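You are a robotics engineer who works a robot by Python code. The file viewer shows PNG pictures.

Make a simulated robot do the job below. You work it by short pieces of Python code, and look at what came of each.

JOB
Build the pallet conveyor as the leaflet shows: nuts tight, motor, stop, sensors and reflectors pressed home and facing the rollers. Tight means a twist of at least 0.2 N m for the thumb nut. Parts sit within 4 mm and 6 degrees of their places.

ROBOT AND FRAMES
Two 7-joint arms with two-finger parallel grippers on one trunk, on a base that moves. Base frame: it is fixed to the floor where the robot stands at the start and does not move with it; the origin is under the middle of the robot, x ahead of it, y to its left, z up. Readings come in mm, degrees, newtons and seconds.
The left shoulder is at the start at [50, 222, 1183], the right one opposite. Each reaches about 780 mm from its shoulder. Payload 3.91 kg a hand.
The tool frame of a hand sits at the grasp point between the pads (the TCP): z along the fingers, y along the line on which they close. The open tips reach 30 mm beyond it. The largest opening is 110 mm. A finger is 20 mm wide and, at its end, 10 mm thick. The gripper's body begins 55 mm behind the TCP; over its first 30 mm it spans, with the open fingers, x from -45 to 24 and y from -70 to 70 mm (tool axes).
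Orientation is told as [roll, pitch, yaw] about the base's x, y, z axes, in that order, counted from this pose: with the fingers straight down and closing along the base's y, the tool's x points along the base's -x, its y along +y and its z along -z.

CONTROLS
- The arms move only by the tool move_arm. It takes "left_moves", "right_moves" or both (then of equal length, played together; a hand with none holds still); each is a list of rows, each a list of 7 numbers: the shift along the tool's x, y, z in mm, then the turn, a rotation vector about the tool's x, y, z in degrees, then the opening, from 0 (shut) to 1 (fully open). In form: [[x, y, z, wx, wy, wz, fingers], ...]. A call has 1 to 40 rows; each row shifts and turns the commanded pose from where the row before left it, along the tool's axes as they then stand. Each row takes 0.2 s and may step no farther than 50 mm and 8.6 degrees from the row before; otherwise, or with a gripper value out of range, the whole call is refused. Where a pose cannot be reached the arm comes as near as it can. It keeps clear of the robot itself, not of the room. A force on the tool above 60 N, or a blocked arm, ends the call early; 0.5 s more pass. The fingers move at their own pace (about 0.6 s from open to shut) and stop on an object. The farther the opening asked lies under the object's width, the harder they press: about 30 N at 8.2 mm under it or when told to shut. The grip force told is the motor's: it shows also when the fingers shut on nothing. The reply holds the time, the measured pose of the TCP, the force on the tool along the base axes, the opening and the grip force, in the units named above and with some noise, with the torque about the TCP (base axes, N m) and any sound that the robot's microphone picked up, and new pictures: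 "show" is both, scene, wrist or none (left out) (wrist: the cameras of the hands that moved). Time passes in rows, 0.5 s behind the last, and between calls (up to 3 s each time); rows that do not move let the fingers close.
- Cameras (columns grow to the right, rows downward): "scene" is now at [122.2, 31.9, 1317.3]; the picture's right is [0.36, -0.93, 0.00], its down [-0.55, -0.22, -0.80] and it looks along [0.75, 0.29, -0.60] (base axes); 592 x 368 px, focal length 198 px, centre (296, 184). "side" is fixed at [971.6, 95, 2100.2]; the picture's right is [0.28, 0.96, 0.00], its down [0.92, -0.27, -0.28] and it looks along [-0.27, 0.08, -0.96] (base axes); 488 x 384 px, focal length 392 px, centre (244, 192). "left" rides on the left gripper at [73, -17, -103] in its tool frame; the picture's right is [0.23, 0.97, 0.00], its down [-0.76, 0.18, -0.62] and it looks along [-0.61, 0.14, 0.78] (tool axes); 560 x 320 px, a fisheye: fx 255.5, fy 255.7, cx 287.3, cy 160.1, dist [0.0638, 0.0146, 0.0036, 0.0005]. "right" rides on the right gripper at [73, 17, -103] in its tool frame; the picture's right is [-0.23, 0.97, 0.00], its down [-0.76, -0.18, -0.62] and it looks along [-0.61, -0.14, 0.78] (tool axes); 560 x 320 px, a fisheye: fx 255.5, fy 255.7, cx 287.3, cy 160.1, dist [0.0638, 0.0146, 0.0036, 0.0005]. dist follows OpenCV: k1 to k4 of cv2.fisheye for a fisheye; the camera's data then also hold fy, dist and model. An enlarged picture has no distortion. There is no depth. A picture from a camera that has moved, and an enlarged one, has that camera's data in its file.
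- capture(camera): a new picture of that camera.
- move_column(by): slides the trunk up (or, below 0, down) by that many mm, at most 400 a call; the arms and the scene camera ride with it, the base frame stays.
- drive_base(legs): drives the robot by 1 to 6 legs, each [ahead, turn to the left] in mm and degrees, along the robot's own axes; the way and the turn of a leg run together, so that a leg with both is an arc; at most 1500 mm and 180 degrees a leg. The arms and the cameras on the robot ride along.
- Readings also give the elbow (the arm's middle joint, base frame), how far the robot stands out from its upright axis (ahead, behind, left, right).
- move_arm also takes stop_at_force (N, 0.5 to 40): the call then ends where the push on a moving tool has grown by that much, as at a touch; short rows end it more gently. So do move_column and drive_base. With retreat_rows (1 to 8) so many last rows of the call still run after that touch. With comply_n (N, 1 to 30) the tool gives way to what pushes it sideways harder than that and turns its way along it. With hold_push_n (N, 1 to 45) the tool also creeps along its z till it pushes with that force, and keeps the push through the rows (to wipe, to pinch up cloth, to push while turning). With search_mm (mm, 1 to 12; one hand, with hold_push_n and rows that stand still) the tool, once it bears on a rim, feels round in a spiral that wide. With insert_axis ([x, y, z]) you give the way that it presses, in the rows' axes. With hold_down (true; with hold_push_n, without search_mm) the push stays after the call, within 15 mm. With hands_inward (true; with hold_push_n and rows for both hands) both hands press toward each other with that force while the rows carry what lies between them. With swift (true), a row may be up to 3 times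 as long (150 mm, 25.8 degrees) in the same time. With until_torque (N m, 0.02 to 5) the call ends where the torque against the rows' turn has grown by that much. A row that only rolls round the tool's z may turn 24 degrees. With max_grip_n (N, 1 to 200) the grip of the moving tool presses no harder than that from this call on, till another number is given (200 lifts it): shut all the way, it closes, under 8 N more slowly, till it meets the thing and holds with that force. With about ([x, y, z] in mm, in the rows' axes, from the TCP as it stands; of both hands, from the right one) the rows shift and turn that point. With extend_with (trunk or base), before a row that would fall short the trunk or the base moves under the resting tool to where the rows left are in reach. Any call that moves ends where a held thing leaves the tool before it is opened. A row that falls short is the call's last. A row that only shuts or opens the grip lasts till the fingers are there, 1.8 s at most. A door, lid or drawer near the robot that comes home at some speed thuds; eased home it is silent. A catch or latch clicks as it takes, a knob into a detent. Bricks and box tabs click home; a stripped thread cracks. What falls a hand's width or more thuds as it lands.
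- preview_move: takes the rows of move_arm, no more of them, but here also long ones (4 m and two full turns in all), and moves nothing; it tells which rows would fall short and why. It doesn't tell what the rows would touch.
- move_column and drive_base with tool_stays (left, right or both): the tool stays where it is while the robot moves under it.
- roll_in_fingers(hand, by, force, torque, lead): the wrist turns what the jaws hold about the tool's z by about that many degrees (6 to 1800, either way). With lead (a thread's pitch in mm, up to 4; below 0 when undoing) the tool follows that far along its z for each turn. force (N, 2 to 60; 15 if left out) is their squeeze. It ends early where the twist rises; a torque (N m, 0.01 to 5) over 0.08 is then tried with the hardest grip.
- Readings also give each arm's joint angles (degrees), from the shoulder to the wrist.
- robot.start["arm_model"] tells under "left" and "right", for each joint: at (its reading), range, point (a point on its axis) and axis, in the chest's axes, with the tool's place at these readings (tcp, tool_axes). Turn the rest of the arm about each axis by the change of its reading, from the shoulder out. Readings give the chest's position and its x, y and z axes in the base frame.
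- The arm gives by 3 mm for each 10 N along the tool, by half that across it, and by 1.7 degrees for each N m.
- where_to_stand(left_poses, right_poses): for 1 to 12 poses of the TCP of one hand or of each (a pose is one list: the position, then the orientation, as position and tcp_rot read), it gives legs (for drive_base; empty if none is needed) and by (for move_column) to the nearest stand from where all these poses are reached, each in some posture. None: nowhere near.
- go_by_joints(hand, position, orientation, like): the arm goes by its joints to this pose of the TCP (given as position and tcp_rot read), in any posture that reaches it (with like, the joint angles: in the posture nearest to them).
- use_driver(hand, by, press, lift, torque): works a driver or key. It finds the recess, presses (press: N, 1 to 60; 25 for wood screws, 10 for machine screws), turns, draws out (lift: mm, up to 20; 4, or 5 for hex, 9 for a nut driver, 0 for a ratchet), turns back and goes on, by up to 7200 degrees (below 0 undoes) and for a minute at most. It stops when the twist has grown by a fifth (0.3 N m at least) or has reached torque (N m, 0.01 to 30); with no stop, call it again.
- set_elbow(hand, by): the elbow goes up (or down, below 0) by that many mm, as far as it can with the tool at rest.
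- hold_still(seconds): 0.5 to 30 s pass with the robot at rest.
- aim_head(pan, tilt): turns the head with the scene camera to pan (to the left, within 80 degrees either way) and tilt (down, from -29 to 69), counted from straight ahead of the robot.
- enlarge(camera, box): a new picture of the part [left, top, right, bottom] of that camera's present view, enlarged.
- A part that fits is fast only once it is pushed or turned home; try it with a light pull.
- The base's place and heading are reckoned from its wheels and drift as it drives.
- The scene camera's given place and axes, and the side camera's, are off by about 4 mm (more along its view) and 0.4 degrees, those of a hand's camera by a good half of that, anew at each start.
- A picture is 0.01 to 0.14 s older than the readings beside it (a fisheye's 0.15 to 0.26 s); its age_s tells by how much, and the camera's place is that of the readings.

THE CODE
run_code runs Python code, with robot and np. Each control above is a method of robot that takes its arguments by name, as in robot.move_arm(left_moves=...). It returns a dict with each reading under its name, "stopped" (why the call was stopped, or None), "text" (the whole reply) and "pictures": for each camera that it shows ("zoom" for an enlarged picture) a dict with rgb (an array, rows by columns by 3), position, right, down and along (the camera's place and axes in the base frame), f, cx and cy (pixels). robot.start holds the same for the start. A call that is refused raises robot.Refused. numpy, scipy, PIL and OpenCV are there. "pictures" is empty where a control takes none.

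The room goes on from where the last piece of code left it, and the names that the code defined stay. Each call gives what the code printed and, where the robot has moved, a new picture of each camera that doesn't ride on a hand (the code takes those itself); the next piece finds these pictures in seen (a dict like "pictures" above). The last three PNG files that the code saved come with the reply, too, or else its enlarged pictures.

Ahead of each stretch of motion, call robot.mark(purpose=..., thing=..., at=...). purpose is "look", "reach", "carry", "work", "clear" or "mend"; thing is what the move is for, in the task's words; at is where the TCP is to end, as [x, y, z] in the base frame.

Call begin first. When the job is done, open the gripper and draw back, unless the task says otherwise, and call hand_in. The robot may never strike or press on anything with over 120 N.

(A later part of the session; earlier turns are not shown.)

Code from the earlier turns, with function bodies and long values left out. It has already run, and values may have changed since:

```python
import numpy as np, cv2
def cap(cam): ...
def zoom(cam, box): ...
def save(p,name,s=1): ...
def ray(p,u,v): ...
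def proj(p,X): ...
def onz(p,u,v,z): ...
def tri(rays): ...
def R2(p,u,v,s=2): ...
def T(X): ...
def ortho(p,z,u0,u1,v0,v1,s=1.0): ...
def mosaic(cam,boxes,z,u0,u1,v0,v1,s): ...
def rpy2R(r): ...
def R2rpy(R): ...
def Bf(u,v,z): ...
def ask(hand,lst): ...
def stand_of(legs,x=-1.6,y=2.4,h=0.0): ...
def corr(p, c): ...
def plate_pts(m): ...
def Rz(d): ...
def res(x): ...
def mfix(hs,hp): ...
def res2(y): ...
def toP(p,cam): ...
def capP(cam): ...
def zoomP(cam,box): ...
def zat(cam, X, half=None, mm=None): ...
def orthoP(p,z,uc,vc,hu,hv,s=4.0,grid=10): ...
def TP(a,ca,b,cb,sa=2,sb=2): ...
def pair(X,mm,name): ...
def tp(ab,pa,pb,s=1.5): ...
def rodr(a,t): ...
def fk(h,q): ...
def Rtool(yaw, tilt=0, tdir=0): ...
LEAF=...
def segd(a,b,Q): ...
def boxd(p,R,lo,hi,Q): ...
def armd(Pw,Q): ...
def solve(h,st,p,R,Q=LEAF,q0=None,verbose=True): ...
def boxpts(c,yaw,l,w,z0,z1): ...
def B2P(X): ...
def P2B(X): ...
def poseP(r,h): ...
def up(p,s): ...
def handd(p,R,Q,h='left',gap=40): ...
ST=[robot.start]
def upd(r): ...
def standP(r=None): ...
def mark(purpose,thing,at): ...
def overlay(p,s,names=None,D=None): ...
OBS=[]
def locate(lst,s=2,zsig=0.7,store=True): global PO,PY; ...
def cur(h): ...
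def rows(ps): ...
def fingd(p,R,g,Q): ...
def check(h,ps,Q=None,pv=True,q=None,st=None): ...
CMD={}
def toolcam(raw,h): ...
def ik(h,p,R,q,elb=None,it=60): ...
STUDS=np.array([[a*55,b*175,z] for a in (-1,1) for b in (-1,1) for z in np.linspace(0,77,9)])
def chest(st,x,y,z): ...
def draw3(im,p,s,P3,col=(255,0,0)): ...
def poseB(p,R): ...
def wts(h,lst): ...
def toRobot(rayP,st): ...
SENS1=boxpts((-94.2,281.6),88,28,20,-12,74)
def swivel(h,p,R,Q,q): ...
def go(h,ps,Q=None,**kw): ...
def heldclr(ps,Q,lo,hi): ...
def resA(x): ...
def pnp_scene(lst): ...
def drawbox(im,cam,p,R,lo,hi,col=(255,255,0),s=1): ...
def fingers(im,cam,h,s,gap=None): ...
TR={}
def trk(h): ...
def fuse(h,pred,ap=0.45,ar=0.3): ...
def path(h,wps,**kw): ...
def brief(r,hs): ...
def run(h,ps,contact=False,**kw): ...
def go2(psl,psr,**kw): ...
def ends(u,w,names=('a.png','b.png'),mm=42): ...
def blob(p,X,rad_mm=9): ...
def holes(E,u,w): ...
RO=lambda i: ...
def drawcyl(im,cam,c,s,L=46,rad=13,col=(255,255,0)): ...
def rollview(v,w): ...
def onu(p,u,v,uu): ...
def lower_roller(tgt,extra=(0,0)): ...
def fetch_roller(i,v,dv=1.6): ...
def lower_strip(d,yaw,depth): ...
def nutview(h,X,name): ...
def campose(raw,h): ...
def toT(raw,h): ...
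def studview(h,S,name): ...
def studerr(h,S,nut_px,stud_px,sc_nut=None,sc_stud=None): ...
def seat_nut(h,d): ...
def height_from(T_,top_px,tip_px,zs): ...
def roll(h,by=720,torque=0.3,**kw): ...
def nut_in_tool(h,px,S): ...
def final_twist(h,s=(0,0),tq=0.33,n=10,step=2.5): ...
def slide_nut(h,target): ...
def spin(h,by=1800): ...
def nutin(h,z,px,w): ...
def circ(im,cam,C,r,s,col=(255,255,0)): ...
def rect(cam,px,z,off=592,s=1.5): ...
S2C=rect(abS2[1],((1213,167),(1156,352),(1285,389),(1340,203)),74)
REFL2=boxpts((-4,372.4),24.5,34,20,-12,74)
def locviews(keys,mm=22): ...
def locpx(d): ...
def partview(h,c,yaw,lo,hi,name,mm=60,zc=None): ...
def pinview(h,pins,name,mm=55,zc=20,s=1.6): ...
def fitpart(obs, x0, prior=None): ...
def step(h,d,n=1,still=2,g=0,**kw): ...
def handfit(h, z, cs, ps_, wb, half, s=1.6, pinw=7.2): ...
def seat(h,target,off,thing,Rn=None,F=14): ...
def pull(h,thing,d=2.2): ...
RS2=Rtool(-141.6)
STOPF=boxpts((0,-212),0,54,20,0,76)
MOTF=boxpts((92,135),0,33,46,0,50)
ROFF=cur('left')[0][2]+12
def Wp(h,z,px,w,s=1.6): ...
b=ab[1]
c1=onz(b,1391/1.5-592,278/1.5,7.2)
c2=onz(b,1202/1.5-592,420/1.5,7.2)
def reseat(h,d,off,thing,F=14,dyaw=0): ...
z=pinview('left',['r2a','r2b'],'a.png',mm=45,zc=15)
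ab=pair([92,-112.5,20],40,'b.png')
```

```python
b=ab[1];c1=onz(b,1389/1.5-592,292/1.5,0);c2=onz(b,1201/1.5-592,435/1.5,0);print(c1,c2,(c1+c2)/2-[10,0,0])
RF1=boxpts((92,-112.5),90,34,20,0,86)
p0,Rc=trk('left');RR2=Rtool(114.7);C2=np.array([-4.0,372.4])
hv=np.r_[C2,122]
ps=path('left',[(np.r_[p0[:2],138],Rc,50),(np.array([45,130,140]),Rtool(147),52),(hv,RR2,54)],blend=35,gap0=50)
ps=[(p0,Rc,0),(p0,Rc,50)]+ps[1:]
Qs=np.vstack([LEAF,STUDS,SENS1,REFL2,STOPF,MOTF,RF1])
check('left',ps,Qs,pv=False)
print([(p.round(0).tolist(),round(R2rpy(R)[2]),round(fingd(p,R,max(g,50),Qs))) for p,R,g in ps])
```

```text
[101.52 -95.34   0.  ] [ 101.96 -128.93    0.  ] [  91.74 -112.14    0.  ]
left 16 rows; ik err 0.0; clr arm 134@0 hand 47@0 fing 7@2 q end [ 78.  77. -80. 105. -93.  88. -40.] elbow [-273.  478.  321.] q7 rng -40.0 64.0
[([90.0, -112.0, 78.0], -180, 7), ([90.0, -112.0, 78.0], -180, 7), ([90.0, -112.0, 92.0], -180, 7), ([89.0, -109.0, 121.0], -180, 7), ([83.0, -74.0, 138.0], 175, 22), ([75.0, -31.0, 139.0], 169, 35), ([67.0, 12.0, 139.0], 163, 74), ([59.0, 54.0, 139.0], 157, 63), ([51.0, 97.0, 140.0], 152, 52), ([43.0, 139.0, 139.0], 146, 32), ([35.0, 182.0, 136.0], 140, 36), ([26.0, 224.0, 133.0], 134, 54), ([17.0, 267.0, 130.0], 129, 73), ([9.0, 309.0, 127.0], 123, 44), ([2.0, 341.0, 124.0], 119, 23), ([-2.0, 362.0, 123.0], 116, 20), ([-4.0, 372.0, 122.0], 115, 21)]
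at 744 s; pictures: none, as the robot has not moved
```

```python
ps=path('left',[(np.r_[p0[:2],150],Rc,50),(np.array([45,130,145]),Rtool(147),52),(hv,RR2,54)],blend=28,gap0=50)
ps=[(p0,Rc,0),(p0,Rc,50)]+ps[1:]
print([(p.round(0).tolist()) for p,R,g in ps][:6])
mark('reach','reflector',hv)
go('left',ps,Qs)
z=partview('left',np.r_[C2,-12],24.7,(-17,-10,0),(17,10,86),'a.png',mm=60,zc=65)
z2=partview('right',np.r_[S2C[:2],-12],-51.6,(-14,-10,0),(14,10,86),'b.png',mm=60,zc=65)
```

```text
[[90.0, -112.0, 78.0], [90.0, -112.0, 78.0], [90.0, -112.0, 93.0], [90.0, -111.0, 122.0], [85.0, -84.0, 149.0], [77.0, -41.0, 149.0]]
left 16 rows; ik err 0.0; clr arm 134@0 hand 47@0 fing 7@0 q end [ 77.  77. -80. 105. -93.  89. -40.] elbow [-273.  478.  321.] q7 rng -40.0 64.0
left at [ -1.3 373.1 121.1]  err [ 2.7  0.7 -0.9] [-0.22  0.01 -0.11] F [-0.2 -0.1 -0.5] T [-0.01  0.01 -0.02] gap 53.7 grip 0.1 q [ 76.  76. -78. 104. -94.  89. -40.]
t 748.0 trunk 337.0
at 748 s; pictures: scene, side, a.png, b.png
```

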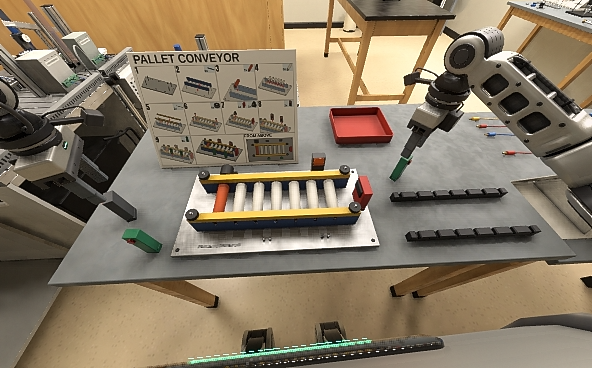

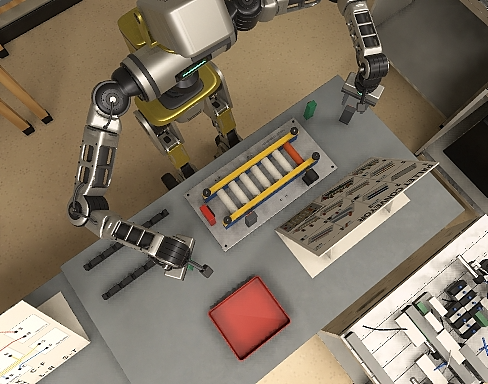

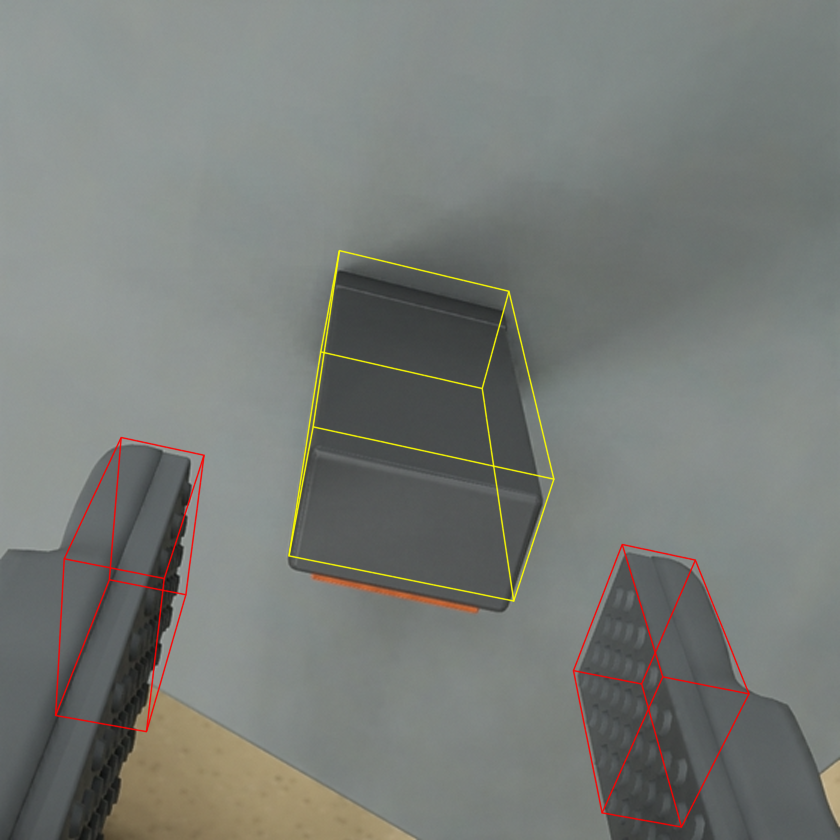

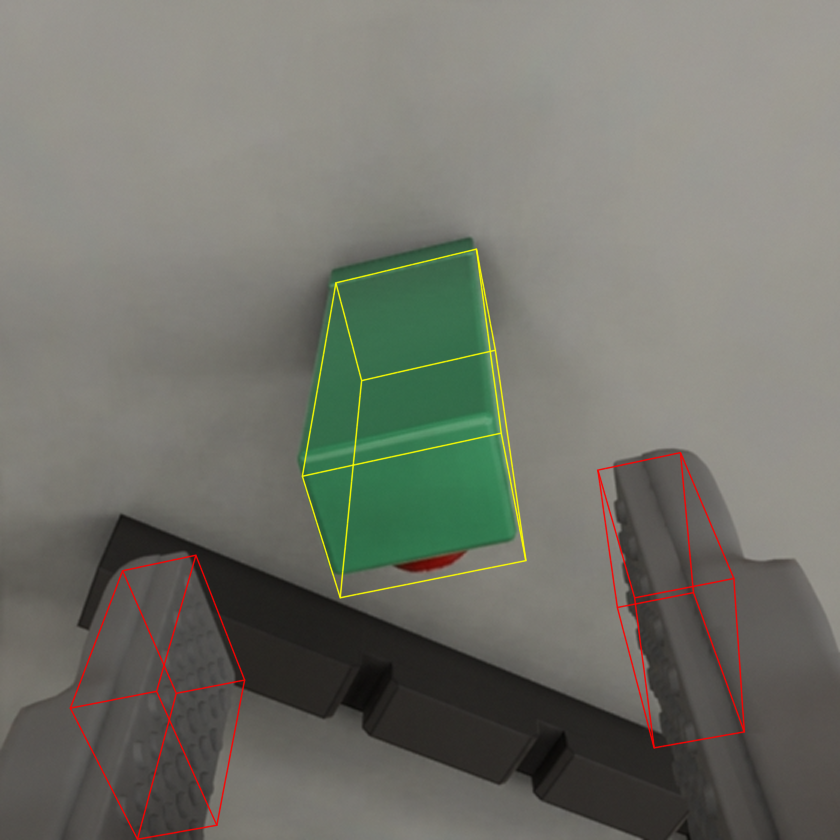

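```python
gl=np.r_[C2,64]-1.7*RR2[:,0]-0.4*RR2[:,1];gr=np.r_[S2C[:2],64]+2.0*RS2[:,0]-1.0*RS2[:,1]
psl=path('left',[(gl+[0,0,35],RR2,52),(gl,RR2,48)],blend=15,gap0=54,vmax=22);psl+=[(gl,RR2,48),(gl,RR2,0),(gl,RR2,0)]
psr=path('right',[(gr+[0,0,35],RS2,48),(gr,RS2,42)],blend=15,gap0=52,vmax=22);psr+=[(gr,RS2,42),(gr,RS2,0),(gr,RS2,0)]
print(len(psl),len(psr))
mark('reach','reflector',gl)
go2(psl,psr)
ROFF=cur('left')[0][2]+12;GOFF=cur('right')[0][2]+12
z=partview('left',np.r_[C2,-12],24.7,(-17,-10,0),(17,10,86),'a.png',mm=55,zc=50)
z2=partview('right',np.r_[S2C[:2],-12],-51.6,(-14,-10,0),(14,10,86),'b.png',mm=55,zc=50)
abS1=pair([-94,281.6,55],45,'c.png')
```

```text
10 10
left at [ -2.7 373.6  63. ]  err [ 1.7 -0.5 -1. ] [ 0.04 -0.09 -0.01] F [-0.9 -0.6 -0.9] T [-0.02 -0.04  0.01] gap 33.5 grip 29.8 q [ 69.  75. -81. 102. -98.  80. -40.]
right at [  88.6 -342.7   65.5]  err [0.4 1.1 1.5] [ 0.17  0.26 -0.01] F [-0.3  0.3  0. ] T [-0.02 -0.   -0.01] gap 27.4 grip 30.0 q [  45.   50.  -41.   92.   63. -102.  171.]
t 750.2 trunk 337.0
at 750 s; pictures: scene, side, a.png, b.png, c.png
```

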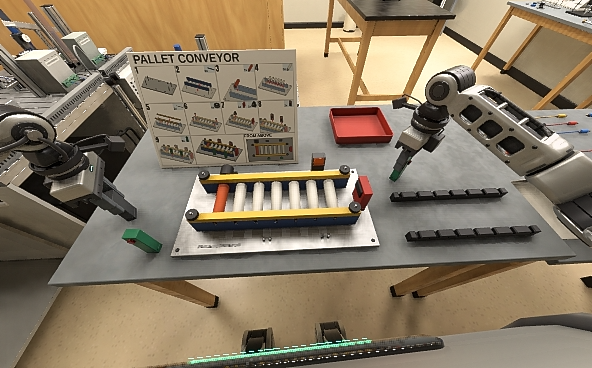

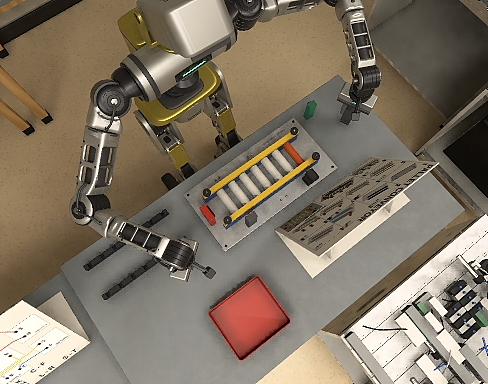

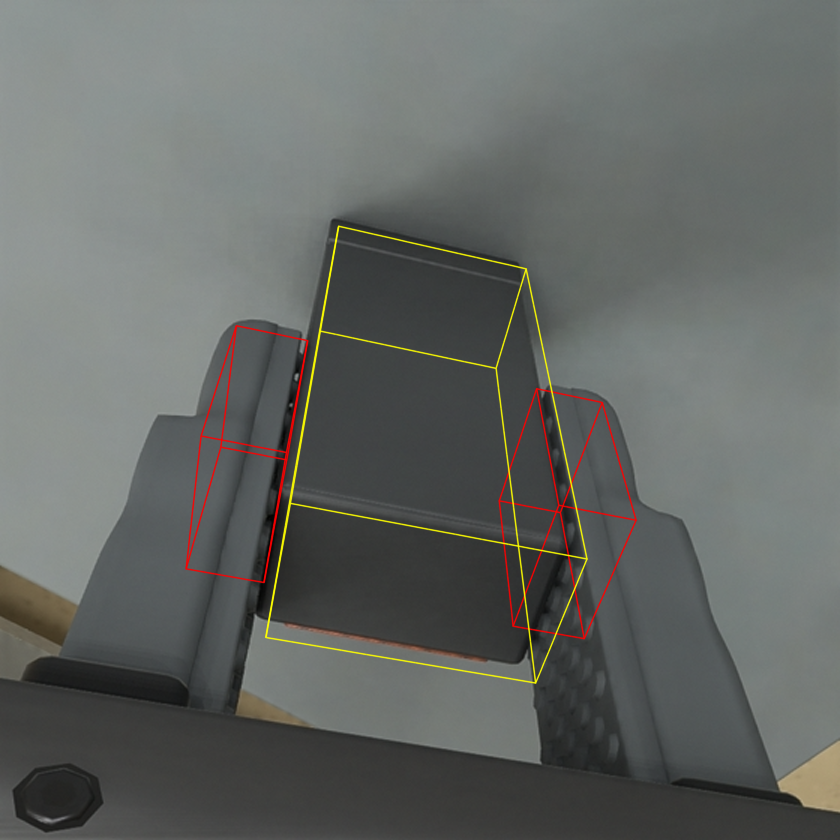

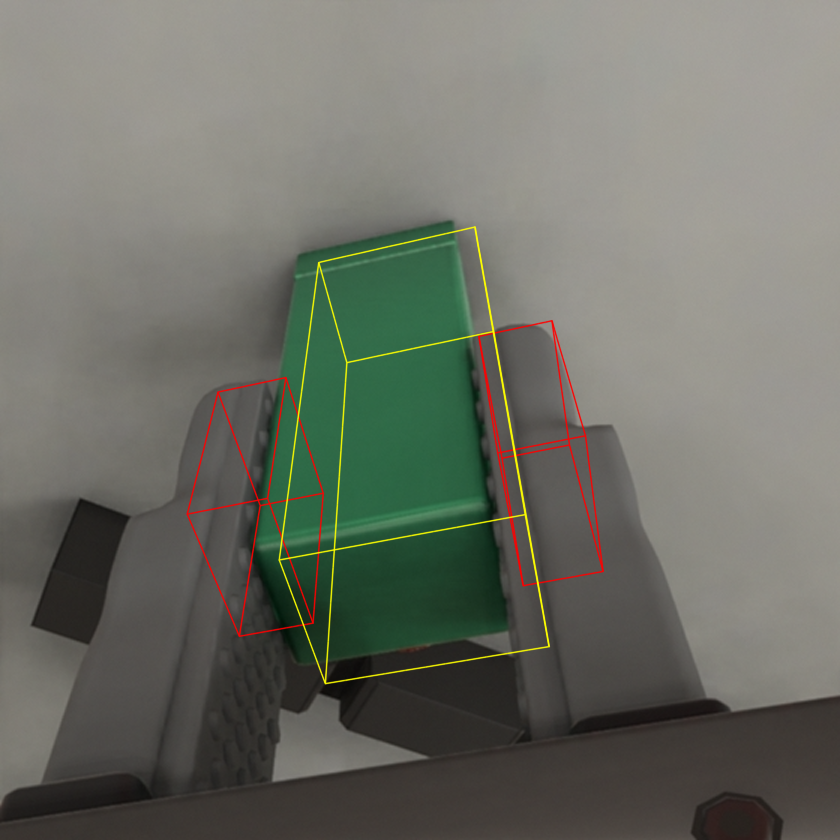

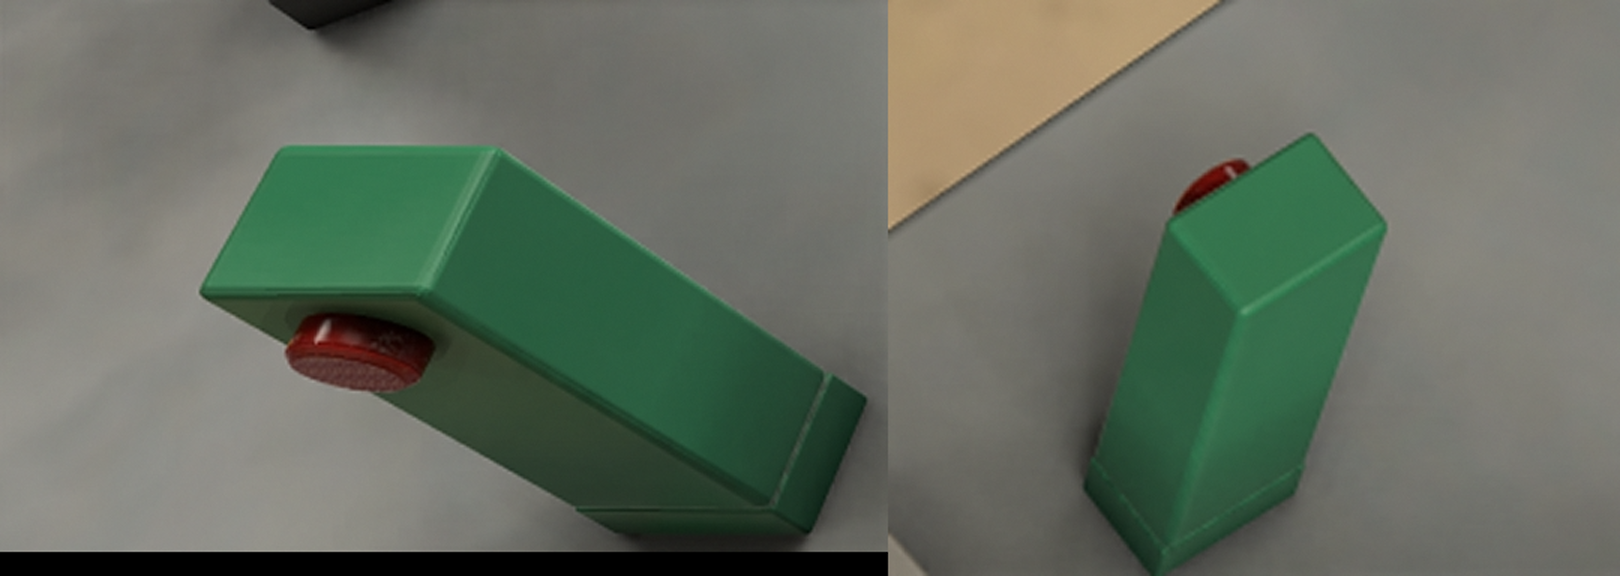

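```python
S1C=rect(abS1[0],((422,293),(199,294),(281,146),(497,148)),74,off=0);rect(abS1[1],((1168,222),(1312,131),(1388,226),(1243,318)),74)
pl,Rl=trk('left');pr,Rr=trk('right')
hl=np.array([91.0,22.5,ROFF+42]);hr=np.array([-92,-112.5,GOFF+42])
psl=path('left',[(np.r_[pl[:2],ROFF+95],Rtool(122),0),(np.r_[hl[:2],ROFF+95],Rtool(177),0),(hl,Rtool(180),0)],blend=38,gap0=0,vmax=30)
psr=path('right',[(np.r_[pr[:2],GOFF+97],Rtool(-118),0),(np.r_[hr[:2],GOFF+97],Rtool(-6),0),(hr,Rtool(0),0)],blend=30,gap0=0)
Qs=np.vstack([LEAF,STUDS,SENS1,STOPF,MOTF,RF1])
check('left',psl,Qs,pv=False);print(heldclr(psl,Qs,(-12,-17,-10),(14,17,77)))
check('right',psr,Qs,pv=False);print(heldclr(psr,Qs,(-17,-14,-10),(12,14,78)))
print([(p.round(0).tolist()) for p,R,g in psr][-7:])
```

```text
centre [-94.55 280.6   74.  ] axis 86.9 len 26.7 wid 18.9
centre [-94.04 282.12  74.  ] axis 87.5 len 27.2 wid 19.2
left 20 rows; ik err 0.0; clr arm 156@19 hand 72@0 fing 63@11 q end [  80.   16.  -81.   81. -100.   94.   62.] elbow [-63. 266. 289.] q7 rng -40.0 62.0
[92, 92, 92, 93, 92, 88, 80, 82, 82, 54, 28, 16, 16, 27, 43, 46, 60, 75, 73, 72, 71]
right 21 rows; ik err 0.0; clr arm 149@20 hand 91@0 fing 59@20 q end [  61.   32.  -68.  131.   75. -110.   94.] elbow [ -91. -386.  217.] q7 rng 94.0 169.0
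[120, 120, 119, 118, 113, 100, 82, 65, 51, 36, 23, 20, 20, 20, 21, 19, 20, 29, 43, 51, 52, 52]
[[-49.0, -168.0, 174.0], [-61.0, -152.0, 174.0], [-74.0, -136.0, 174.0], [-85.0, -121.0, 170.0], [-92.0, -113.0, 153.0], [-92.0, -112.0, 131.0], [-92.0, -112.0, 119.0]]
at 750 s; pictures: none, as the robot has not moved
```

```python
S1C=np.array([-94.2,281.6,74]);mark('carry','reflector',hl)
go2(psl,psr)
z=pinview('left',['r1a','r1b'],'a.png',mm=45,zc=22)
ab=pair([92,22.5,45],45,'b.png')
```

```text
left at [ 10.3 324.9 171.6]  err [-80.7 302.4  54.6] [ -0.04  -0.09 -50.61] F [-0.2  0.5 -0.1] T [-0.01  0.01  0.01] gap 0.0 grip 24.1 q [ 83.  70. -77. 106. -91.  97. -17.]
right at [  64.1 -311.3  175.8]  err [ 156.1 -198.8   56.3] [  -0.14   -0.56 -102.7 ] F [-1.   0.2 -0.6] T [-0.04 -0.    0.03] gap 27.4 grip 29.8 q [  68.   56.  -56.  102.   80. -108.  146.]
t 752.1 trunk 339.0 stopped in row 8 (left hand): the held thing left the tool; the commanded pose is now the measured one
Traceback (most recent call last):
  File "code178", line 3, in <module>
    z=pinview('left',['r1a','r1b'],'a.png',mm=45,zc=22)
  File "code148", line 9, in pinview
    c=np.mean([PM[k] for k in pins],0);z=zat(h,np.r_[c[:2],zc],mm=mm);im=up(z,s)
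                                         ~~~^^^^^^^^^^^^^^^^^^^^^^^^^
  File "code16", line 23, in zat
    raw=zoom(cam,b); q=toP(raw,cam); q['raw']=raw; q['cam']=cam
  File "code2", line 6, in zoom
    return robot.enlarge(camera=cam, box=[int(b) for b in box])['pictures']['zoom']
           ~~~~~~~~~~~~~^^^^^^^^^^^^^^^^^^^^^^^^^^^^^^^^^^^^^^^
Refused: -143 is not a number from 0 to 320
at 752 s; pictures: scene, side
```

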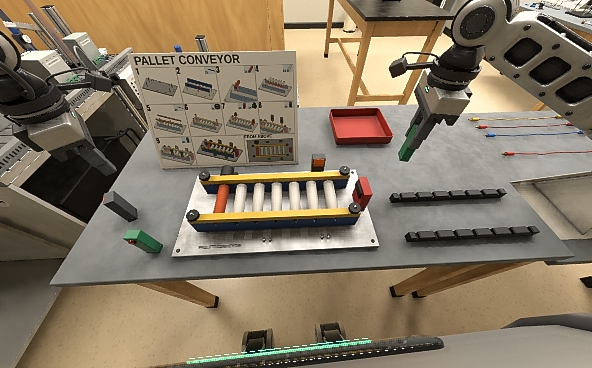

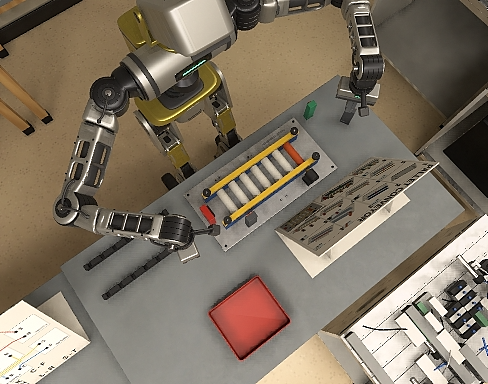

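```python
print(ST[0]['text'])
CMD.clear()
for h in ('left','right'): TR[h]=cur(h)
abR2b=pair([-4,372,35],70,'a.png')
save(capP('left'),'b.png',2);save(capP('right'),'c.png',2)
```

```text
time: 752.1
left_position: [473.9, 584.1, 1035.5]
left_tcp_rot: [0.0, 0.1, 153.3]
left_ft_force: [-0.4, 0.4, -0.1]
left_torque: [-0.01, 0.01, 0.01]
left_finger_gap: 0.0
left_finger_force: 24.1
left_joint angles: [82.9, 69.8, -77.1, 106.3, -90.7, 96.7, -16.9]
left_elbow: [190.4, 613.0, 1195.6]
right_position: [780.9, 24.3, 1039.7]
right_tcp_rot: [0.3, -0.4, -78.8]
right_ft_force: [-1.0, -0.2, -0.6]
right_torque: [-0.04, -0.02, 0.03]
right_finger_gap: 27.4
right_finger_force: 29.8
right_joint angles: [67.8, 56.3, -55.7, 102.3, 80.5, -107.7, 145.8]
right_elbow: [654.7, -220.3, 1148.9]
left joints allow a turn about the tool's z of: [150.0, -180.0]
right joints allow a turn about the tool's z of: [20.0, -310.0]
trunk travel left (down, up): [-442.0, 41.0]
robot x, y, heading: [254.7, 93.9, 26.1]
stands out: [502.0, 293.0, 560.0, 532.0]
chest position: [253.0, 94.6, 1203.0]
chest axes: [[0.8969, 0.4422, 0.0002], [-0.4422, 0.8969, -0.0004], [-0.0004, 0.0003, 1.0]]
head pan, tilt: [-5.0, 52.0]
stops so far: 1
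stopped in row 8 (left hand): the held thing left the tool; the commanded pose is now the measured one
at 752 s; pictures: a.png, b.png, c.png
```

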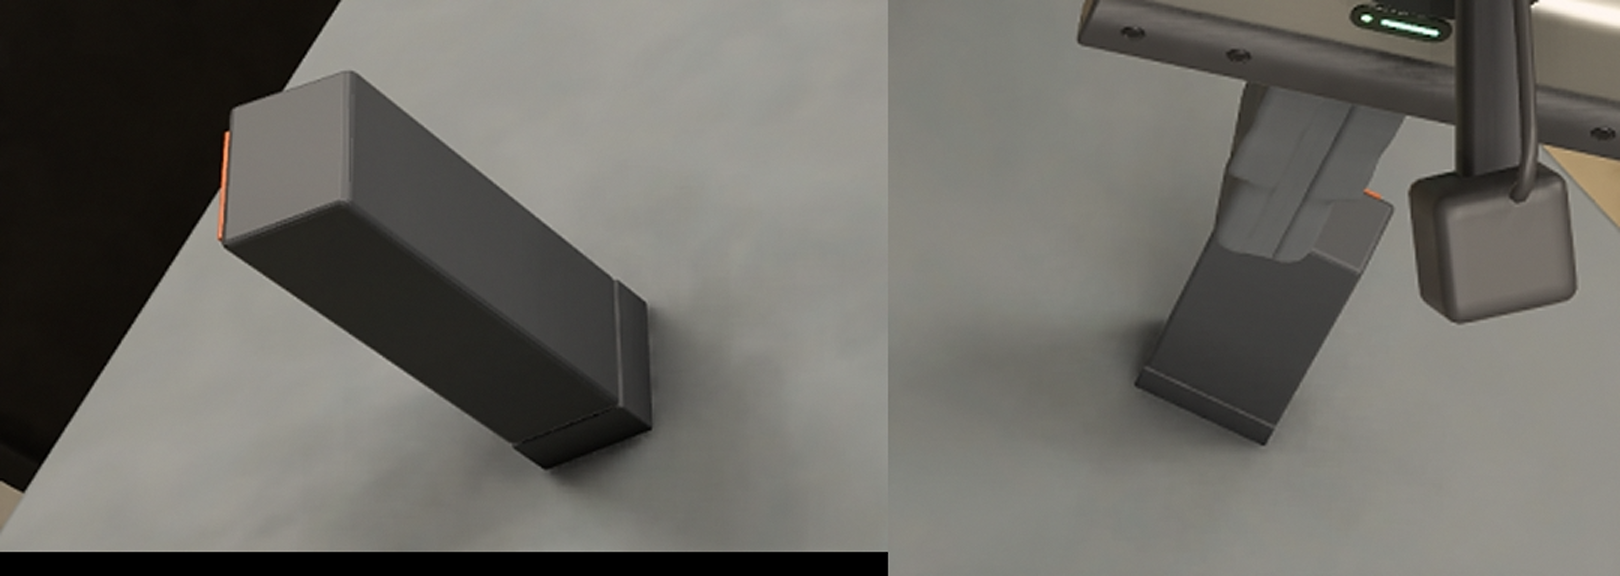

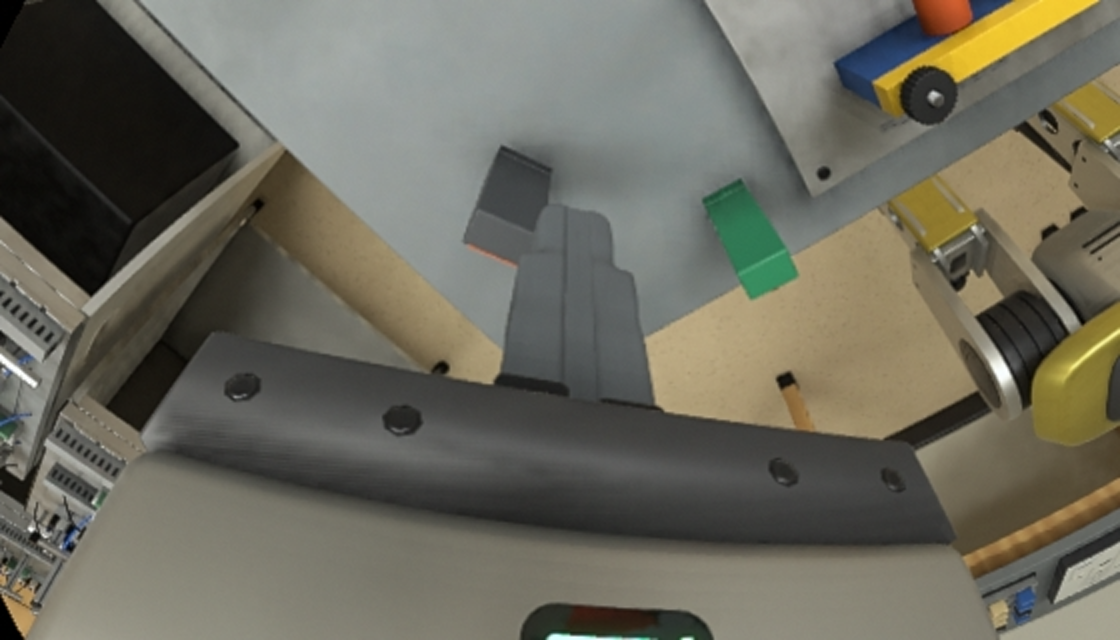

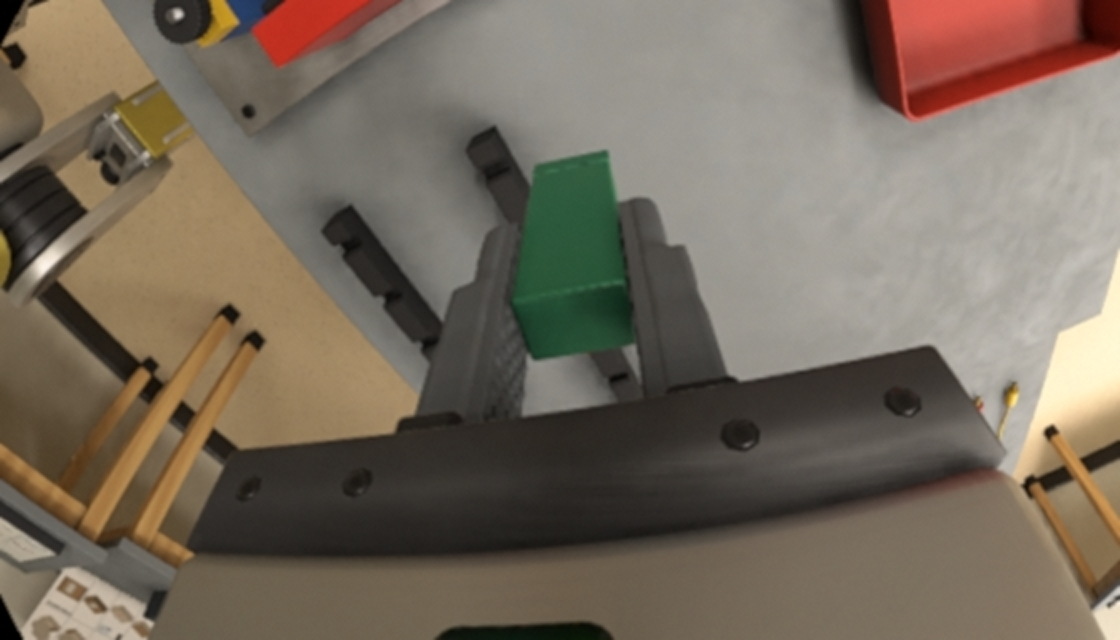

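```python
a,b=abR2b
rect(a,((221,243),(232,108),(353,70),(344,203)),74,off=0)
x2=fitpart([(a,(-17,10,0),546/1.5,470/1.5),(a,(-17,-10,0),652/1.5,429/1.5),(a,(17,-10,0),648/1.5,302/1.5),(b,(-17,-10,0),1134/1.5-592,385/1.5),(b,(17,-10,0),1267/1.5-592,446/1.5)],[-4,372,-12,25])
C2=x2[:2].copy();RR2=Rtool(x2[3]+90)
hv=np.r_[C2,118];p0,Rc=trk('left')
ps=path('left',[(hv+[2,-8,22],RR2,54),(hv,RR2,54)],blend=15,gap0=20,vmax=25)
print([(p.round(0).tolist(),round(g)) for p,R,g in ps])
mark('mend','reflector',np.r_[C2,56])
go('left',ps,np.vstack([LEAF,SENS1,REFL2]))
z=partview('left',np.r_[C2,-12],x2[3],(-17,-10,0),(17,10,86),'a.png',mm=60,zc=65)
```

```text
centre [ -2.84 372.29  74.  ] axis 24.4 len 32.4 wid 18.9
fit [ -1.71 374.12 -12.6   25.45] res [-0.91  0.28  0.21 -0.08 -0.68 -0.18 -0.24  1.08 -0.68  0.9 ]
[([10.0, 325.0, 172.0], 20), ([9.0, 331.0, 167.0], 25), ([6.0, 342.0, 159.0], 34), ([2.0, 358.0, 146.0], 48), ([-0.0, 368.0, 133.0], 54), ([-1.0, 372.0, 123.0], 54), ([-2.0, 374.0, 118.0], 54)]
left 6 rows; ik err 0.0; clr arm 186@5 hand 99@5 fing 16@5 q end [ 77.  76. -80. 104. -94.  88. -40.] elbow [-271.  477.  322.] q7 rng -40.0 -20.0
left at [ -2.1 376.3 118.3]  err [-0.3  2.2  0.3] [-0.13  0.05  0.24] F [-0.  -0.8  0. ] T [-0.02  0.01  0.03] gap 53.1 grip 0.0 q [ 76.  76. -80. 103. -94.  88. -40.]
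t 753.8 trunk 339.0
at 754 s; pictures: scene, side, a.png
```

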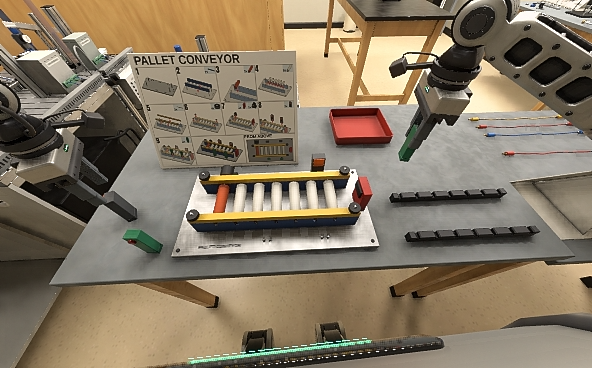

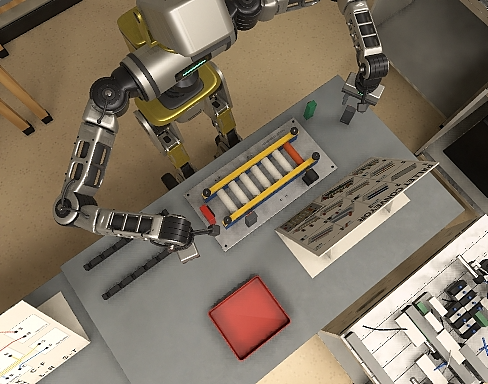

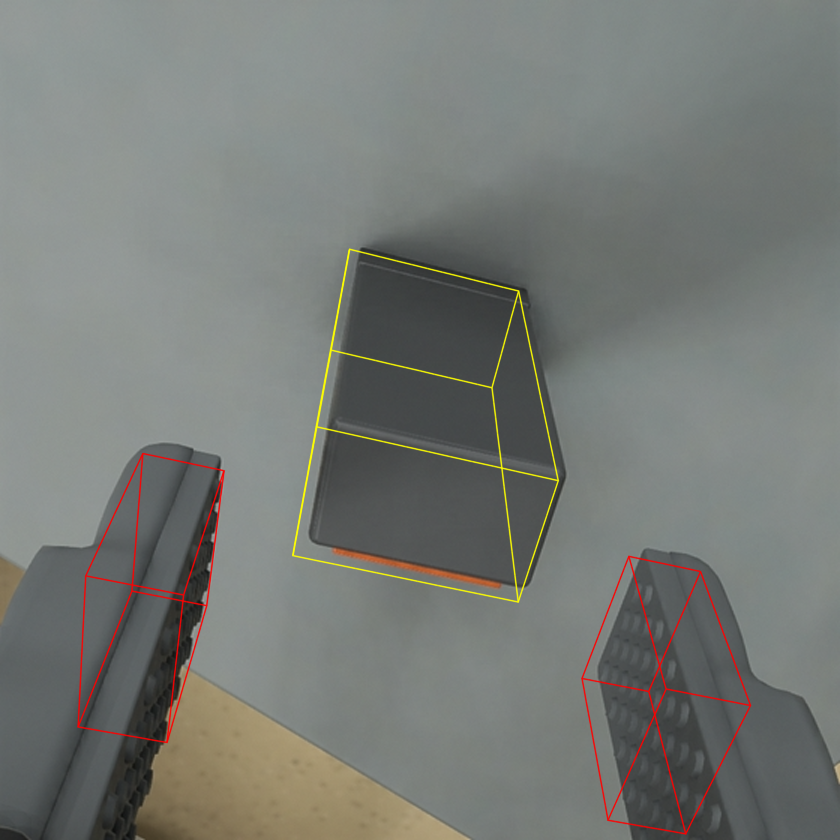

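```python
gl=np.r_[C2,56]+0.3*RR2[:,0]+0.3*RR2[:,1]
ps=path('left',[(gl+[0,0,35],RR2,52),(gl,RR2,48)],blend=15,gap0=54,vmax=22);ps+=[(gl,RR2,48),(gl,RR2,0),(gl,RR2,0),(gl,RR2,0)]
mark('mend','reflector',gl)
go('left',ps)
ROFF=cur('left')[0][2]+12
p0,Rc=trk('left')
mark('carry','reflector',p0+[0,0,24])
r=run('left',[(p0,Rc,0)]+[(p0+[0,0,x],Rc,0) for x in (3,8,15,24)])
z=partview('left',np.r_[C2,-12+24],x2[3],(-17,-10,0),(17,10,86),'a.png',mm=55,zc=50)
```

```text
left at [ -2.2 373.7  57.3]  err [-0.4 -0.1  1.3] [-0.04  0.31  0.04] F [-0.3  0.7 -0.4] T [-0.   -0.01  0.02] gap 33.5 grip 29.8 q [ 69.  74. -83. 101. -98.  79. -40.]
t 756.3 trunk 339.0
left at [ -3.2 376.6  79.9]  err [-1.2  2.9 -0.7] [-0.03  0.22  0.03] F [-0.1 -0.1 -0.2] T [-0.01  0.   -0.01] gap 33.5 grip 29.7 q [ 71.  75. -81. 102. -96.  82. -40.]
t 757.5 trunk 339.0
at 758 s; pictures: scene, side, a.png
```

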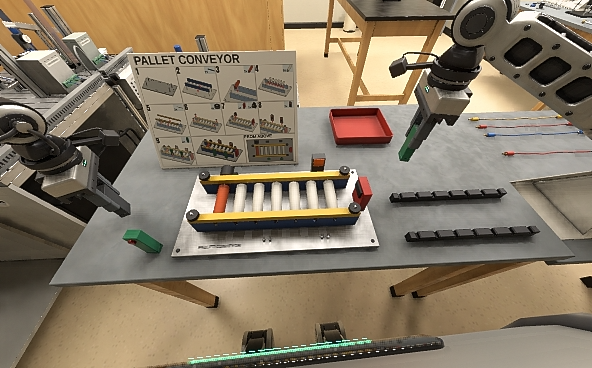

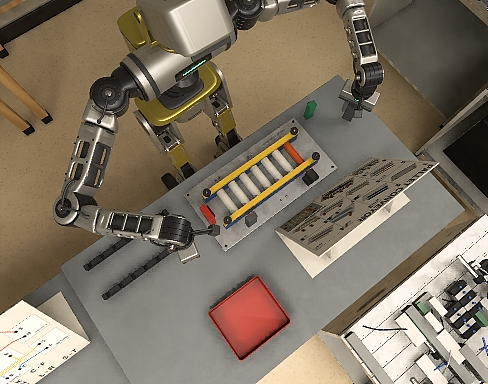

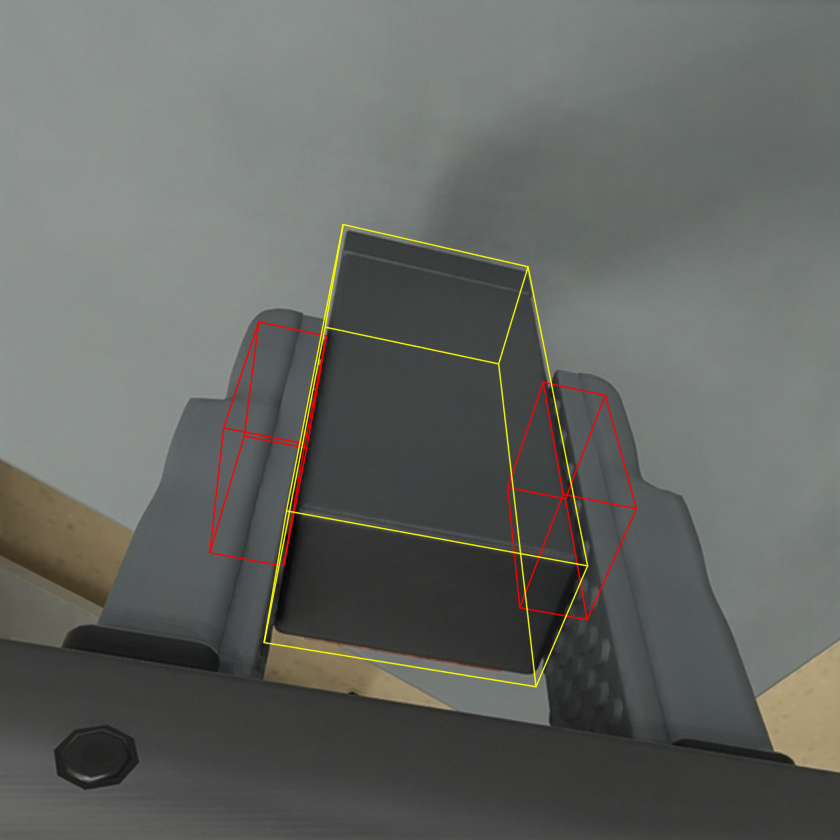

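```python
pl,Rl=trk('left');pr,Rr=trk('right')
hl=np.array([91.5,22.5,ROFF+42]);hr=np.array([-92,-112.5,GOFF+42])
psl=path('left',[(np.r_[pl[:2]+[15,-15],ROFF+92],Rtool(124),0),(np.array([85,190,ROFF+95]),Rtool(155),0),(np.r_[hl[:2],ROFF+88],Rtool(178),0),(hl,Rtool(180),0)],blend=38,gap0=0,vmax=30)
psr=path('right',[(np.r_[hr[:2],GOFF+97],Rtool(-6),0),(hr,Rtool(0),0)],blend=30,gap0=0)
check('left',psl,Qs,pv=False);print(heldclr(psl,Qs,(-12,-17,-18),(14,17,70)))
check('right',psr,Qs,pv=False);print(heldclr(psr,Qs,(-17,-14,-10),(12,14,78)))
mark('carry','reflector',hl)
r=go2(psl,psr)
if not r['stopped']:
    z=pinview('left',['r1a','r1b'],'a.png',mm=45,zc=22)
    ab=pair([92,22.5,45],45,'b.png')
```

```text
left 18 rows; ik err 0.0; clr arm 154@17 hand 76@17 fing 58@9 q end [  79.   16.  -82.   81. -101.   94.   61.] elbow [-64. 266. 287.] q7 rng -39.0 61.0
[93, 94, 95, 97, 96, 97, 96, 68, 44, 28, 21, 30, 41, 40, 51, 70, 74, 72, 71]
right 16 rows; ik err 0.0; clr arm 157@15 hand 98@15 fing 59@15 q end [  64.   33.  -72.  131.   76. -107.   95.] elbow [ -87. -391.  232.] q7 rng 95.0 145.0
[82, 77, 66, 51, 36, 24, 21, 21, 21, 21, 20, 20, 29, 43, 51, 52, 52]
left at [ 92.1  20.9 108.9]  err [ 0.6 -1.6 -2.4] [ 0.2  -0.2  -0.41] F [ 0.2 -0.1 -0.3] T [0. 0. 0.] gap 33.5 grip 29.7 q [  80.   16.  -83.   81. -100.   93.   61.]
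right at [ -92.  -114.1  117.2]  err [-0.  -1.6 -2.3] [0.3  0.2  0.19] F [-0.6 -0.5 -1.7] T [0.01 0.01 0.  ] gap 27.4 grip 29.9 q [ 76.  36. -83. 132.  81. -97.  97.]
t 761.5 trunk 337.0
at 762 s; pictures: scene, side, a.png, b.png
```

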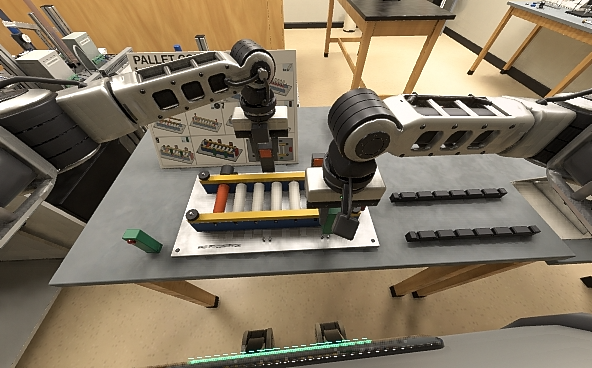

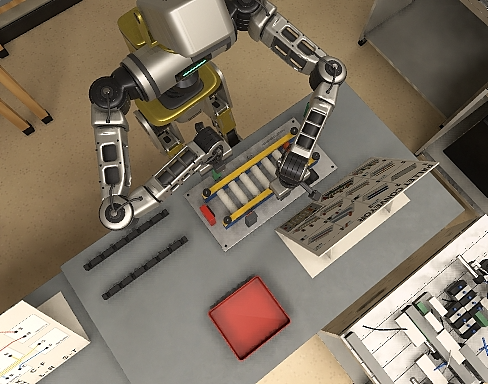

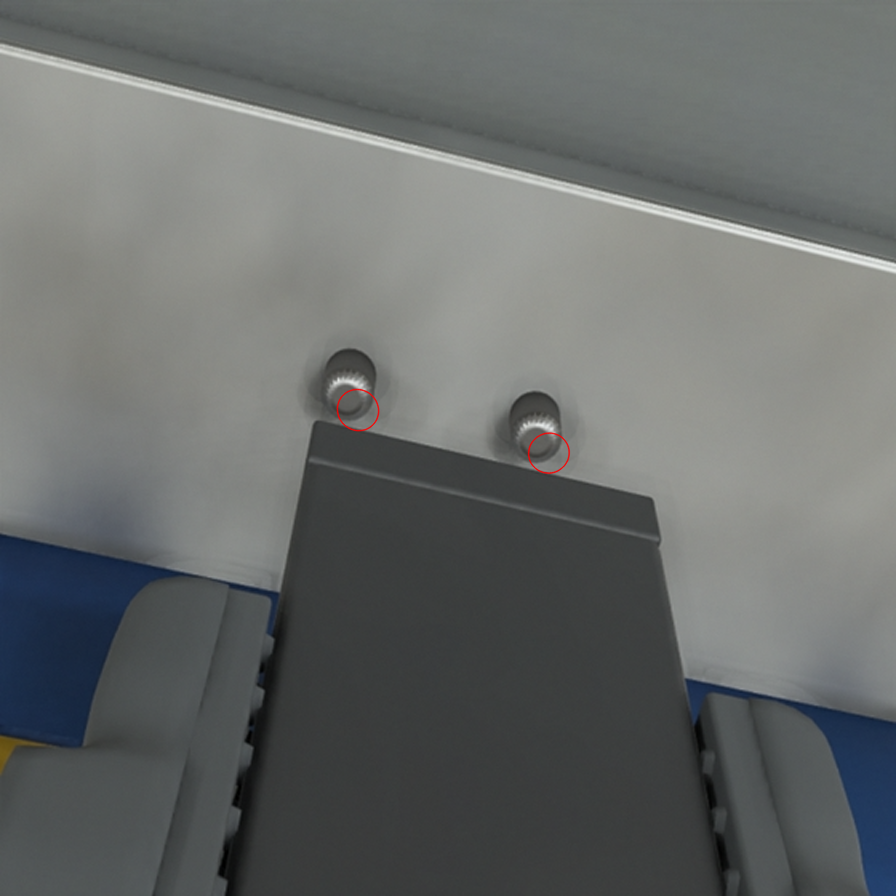

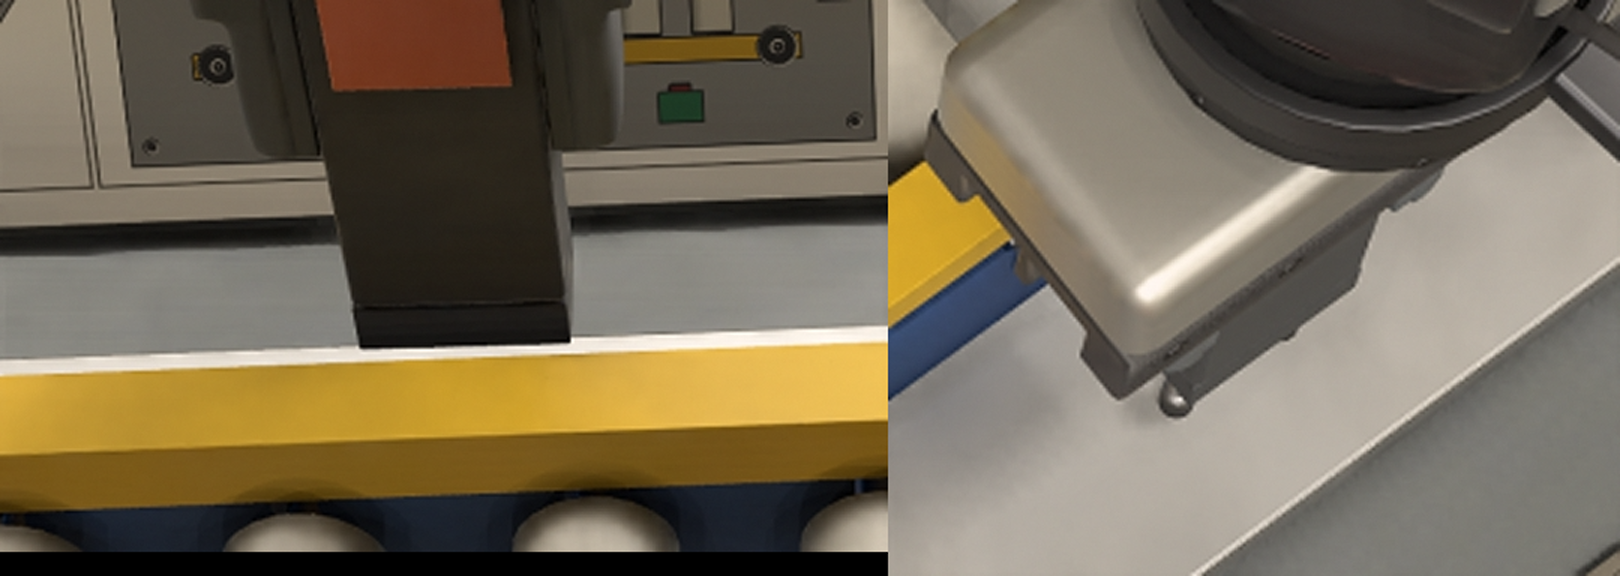

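```python
wb=cur('left')[0][2]-ROFF
dl=handfit('left',z,((315,420),(653,498)),((349,400),(536,442)),wb,10)
a,b=ab
xs=fitpart([(a,(-10,17,0),360/1.5,349/1.5),(a,(-10,-17,0),570/1.5,342/1.5),(b,(10,17,0),1358/1.5-592,286/1.5),(b,(10,-17,0),1198/1.5-592,404/1.5)],[92,22,wb,0])
print(wb,trk('left')[0],cur('left')[0])
z2=pinview('right',['g2a','g2b'],'a.png',mm=45,zc=22)
ab2=pair([-92,-112.5,30],45,'b.png')
```

```text
part [92.43 21.42 39.6 ] len 33.30 pins [93.82 24.26  7.2 ] sep 21.48 move by [1.39 2.85] turn by 0.46 angles -90.59 -90.13
fit [90.89 20.44 40.15  0.82] res [-0.58  0.22 -0.16 -0.34  0.01 -0.33 -0.64  0.77]
39.59999999999991 [ 91.76  21.76 110.19] [ 92.09  20.86 108.87]
at 762 s; pictures: a.png, b.png
```

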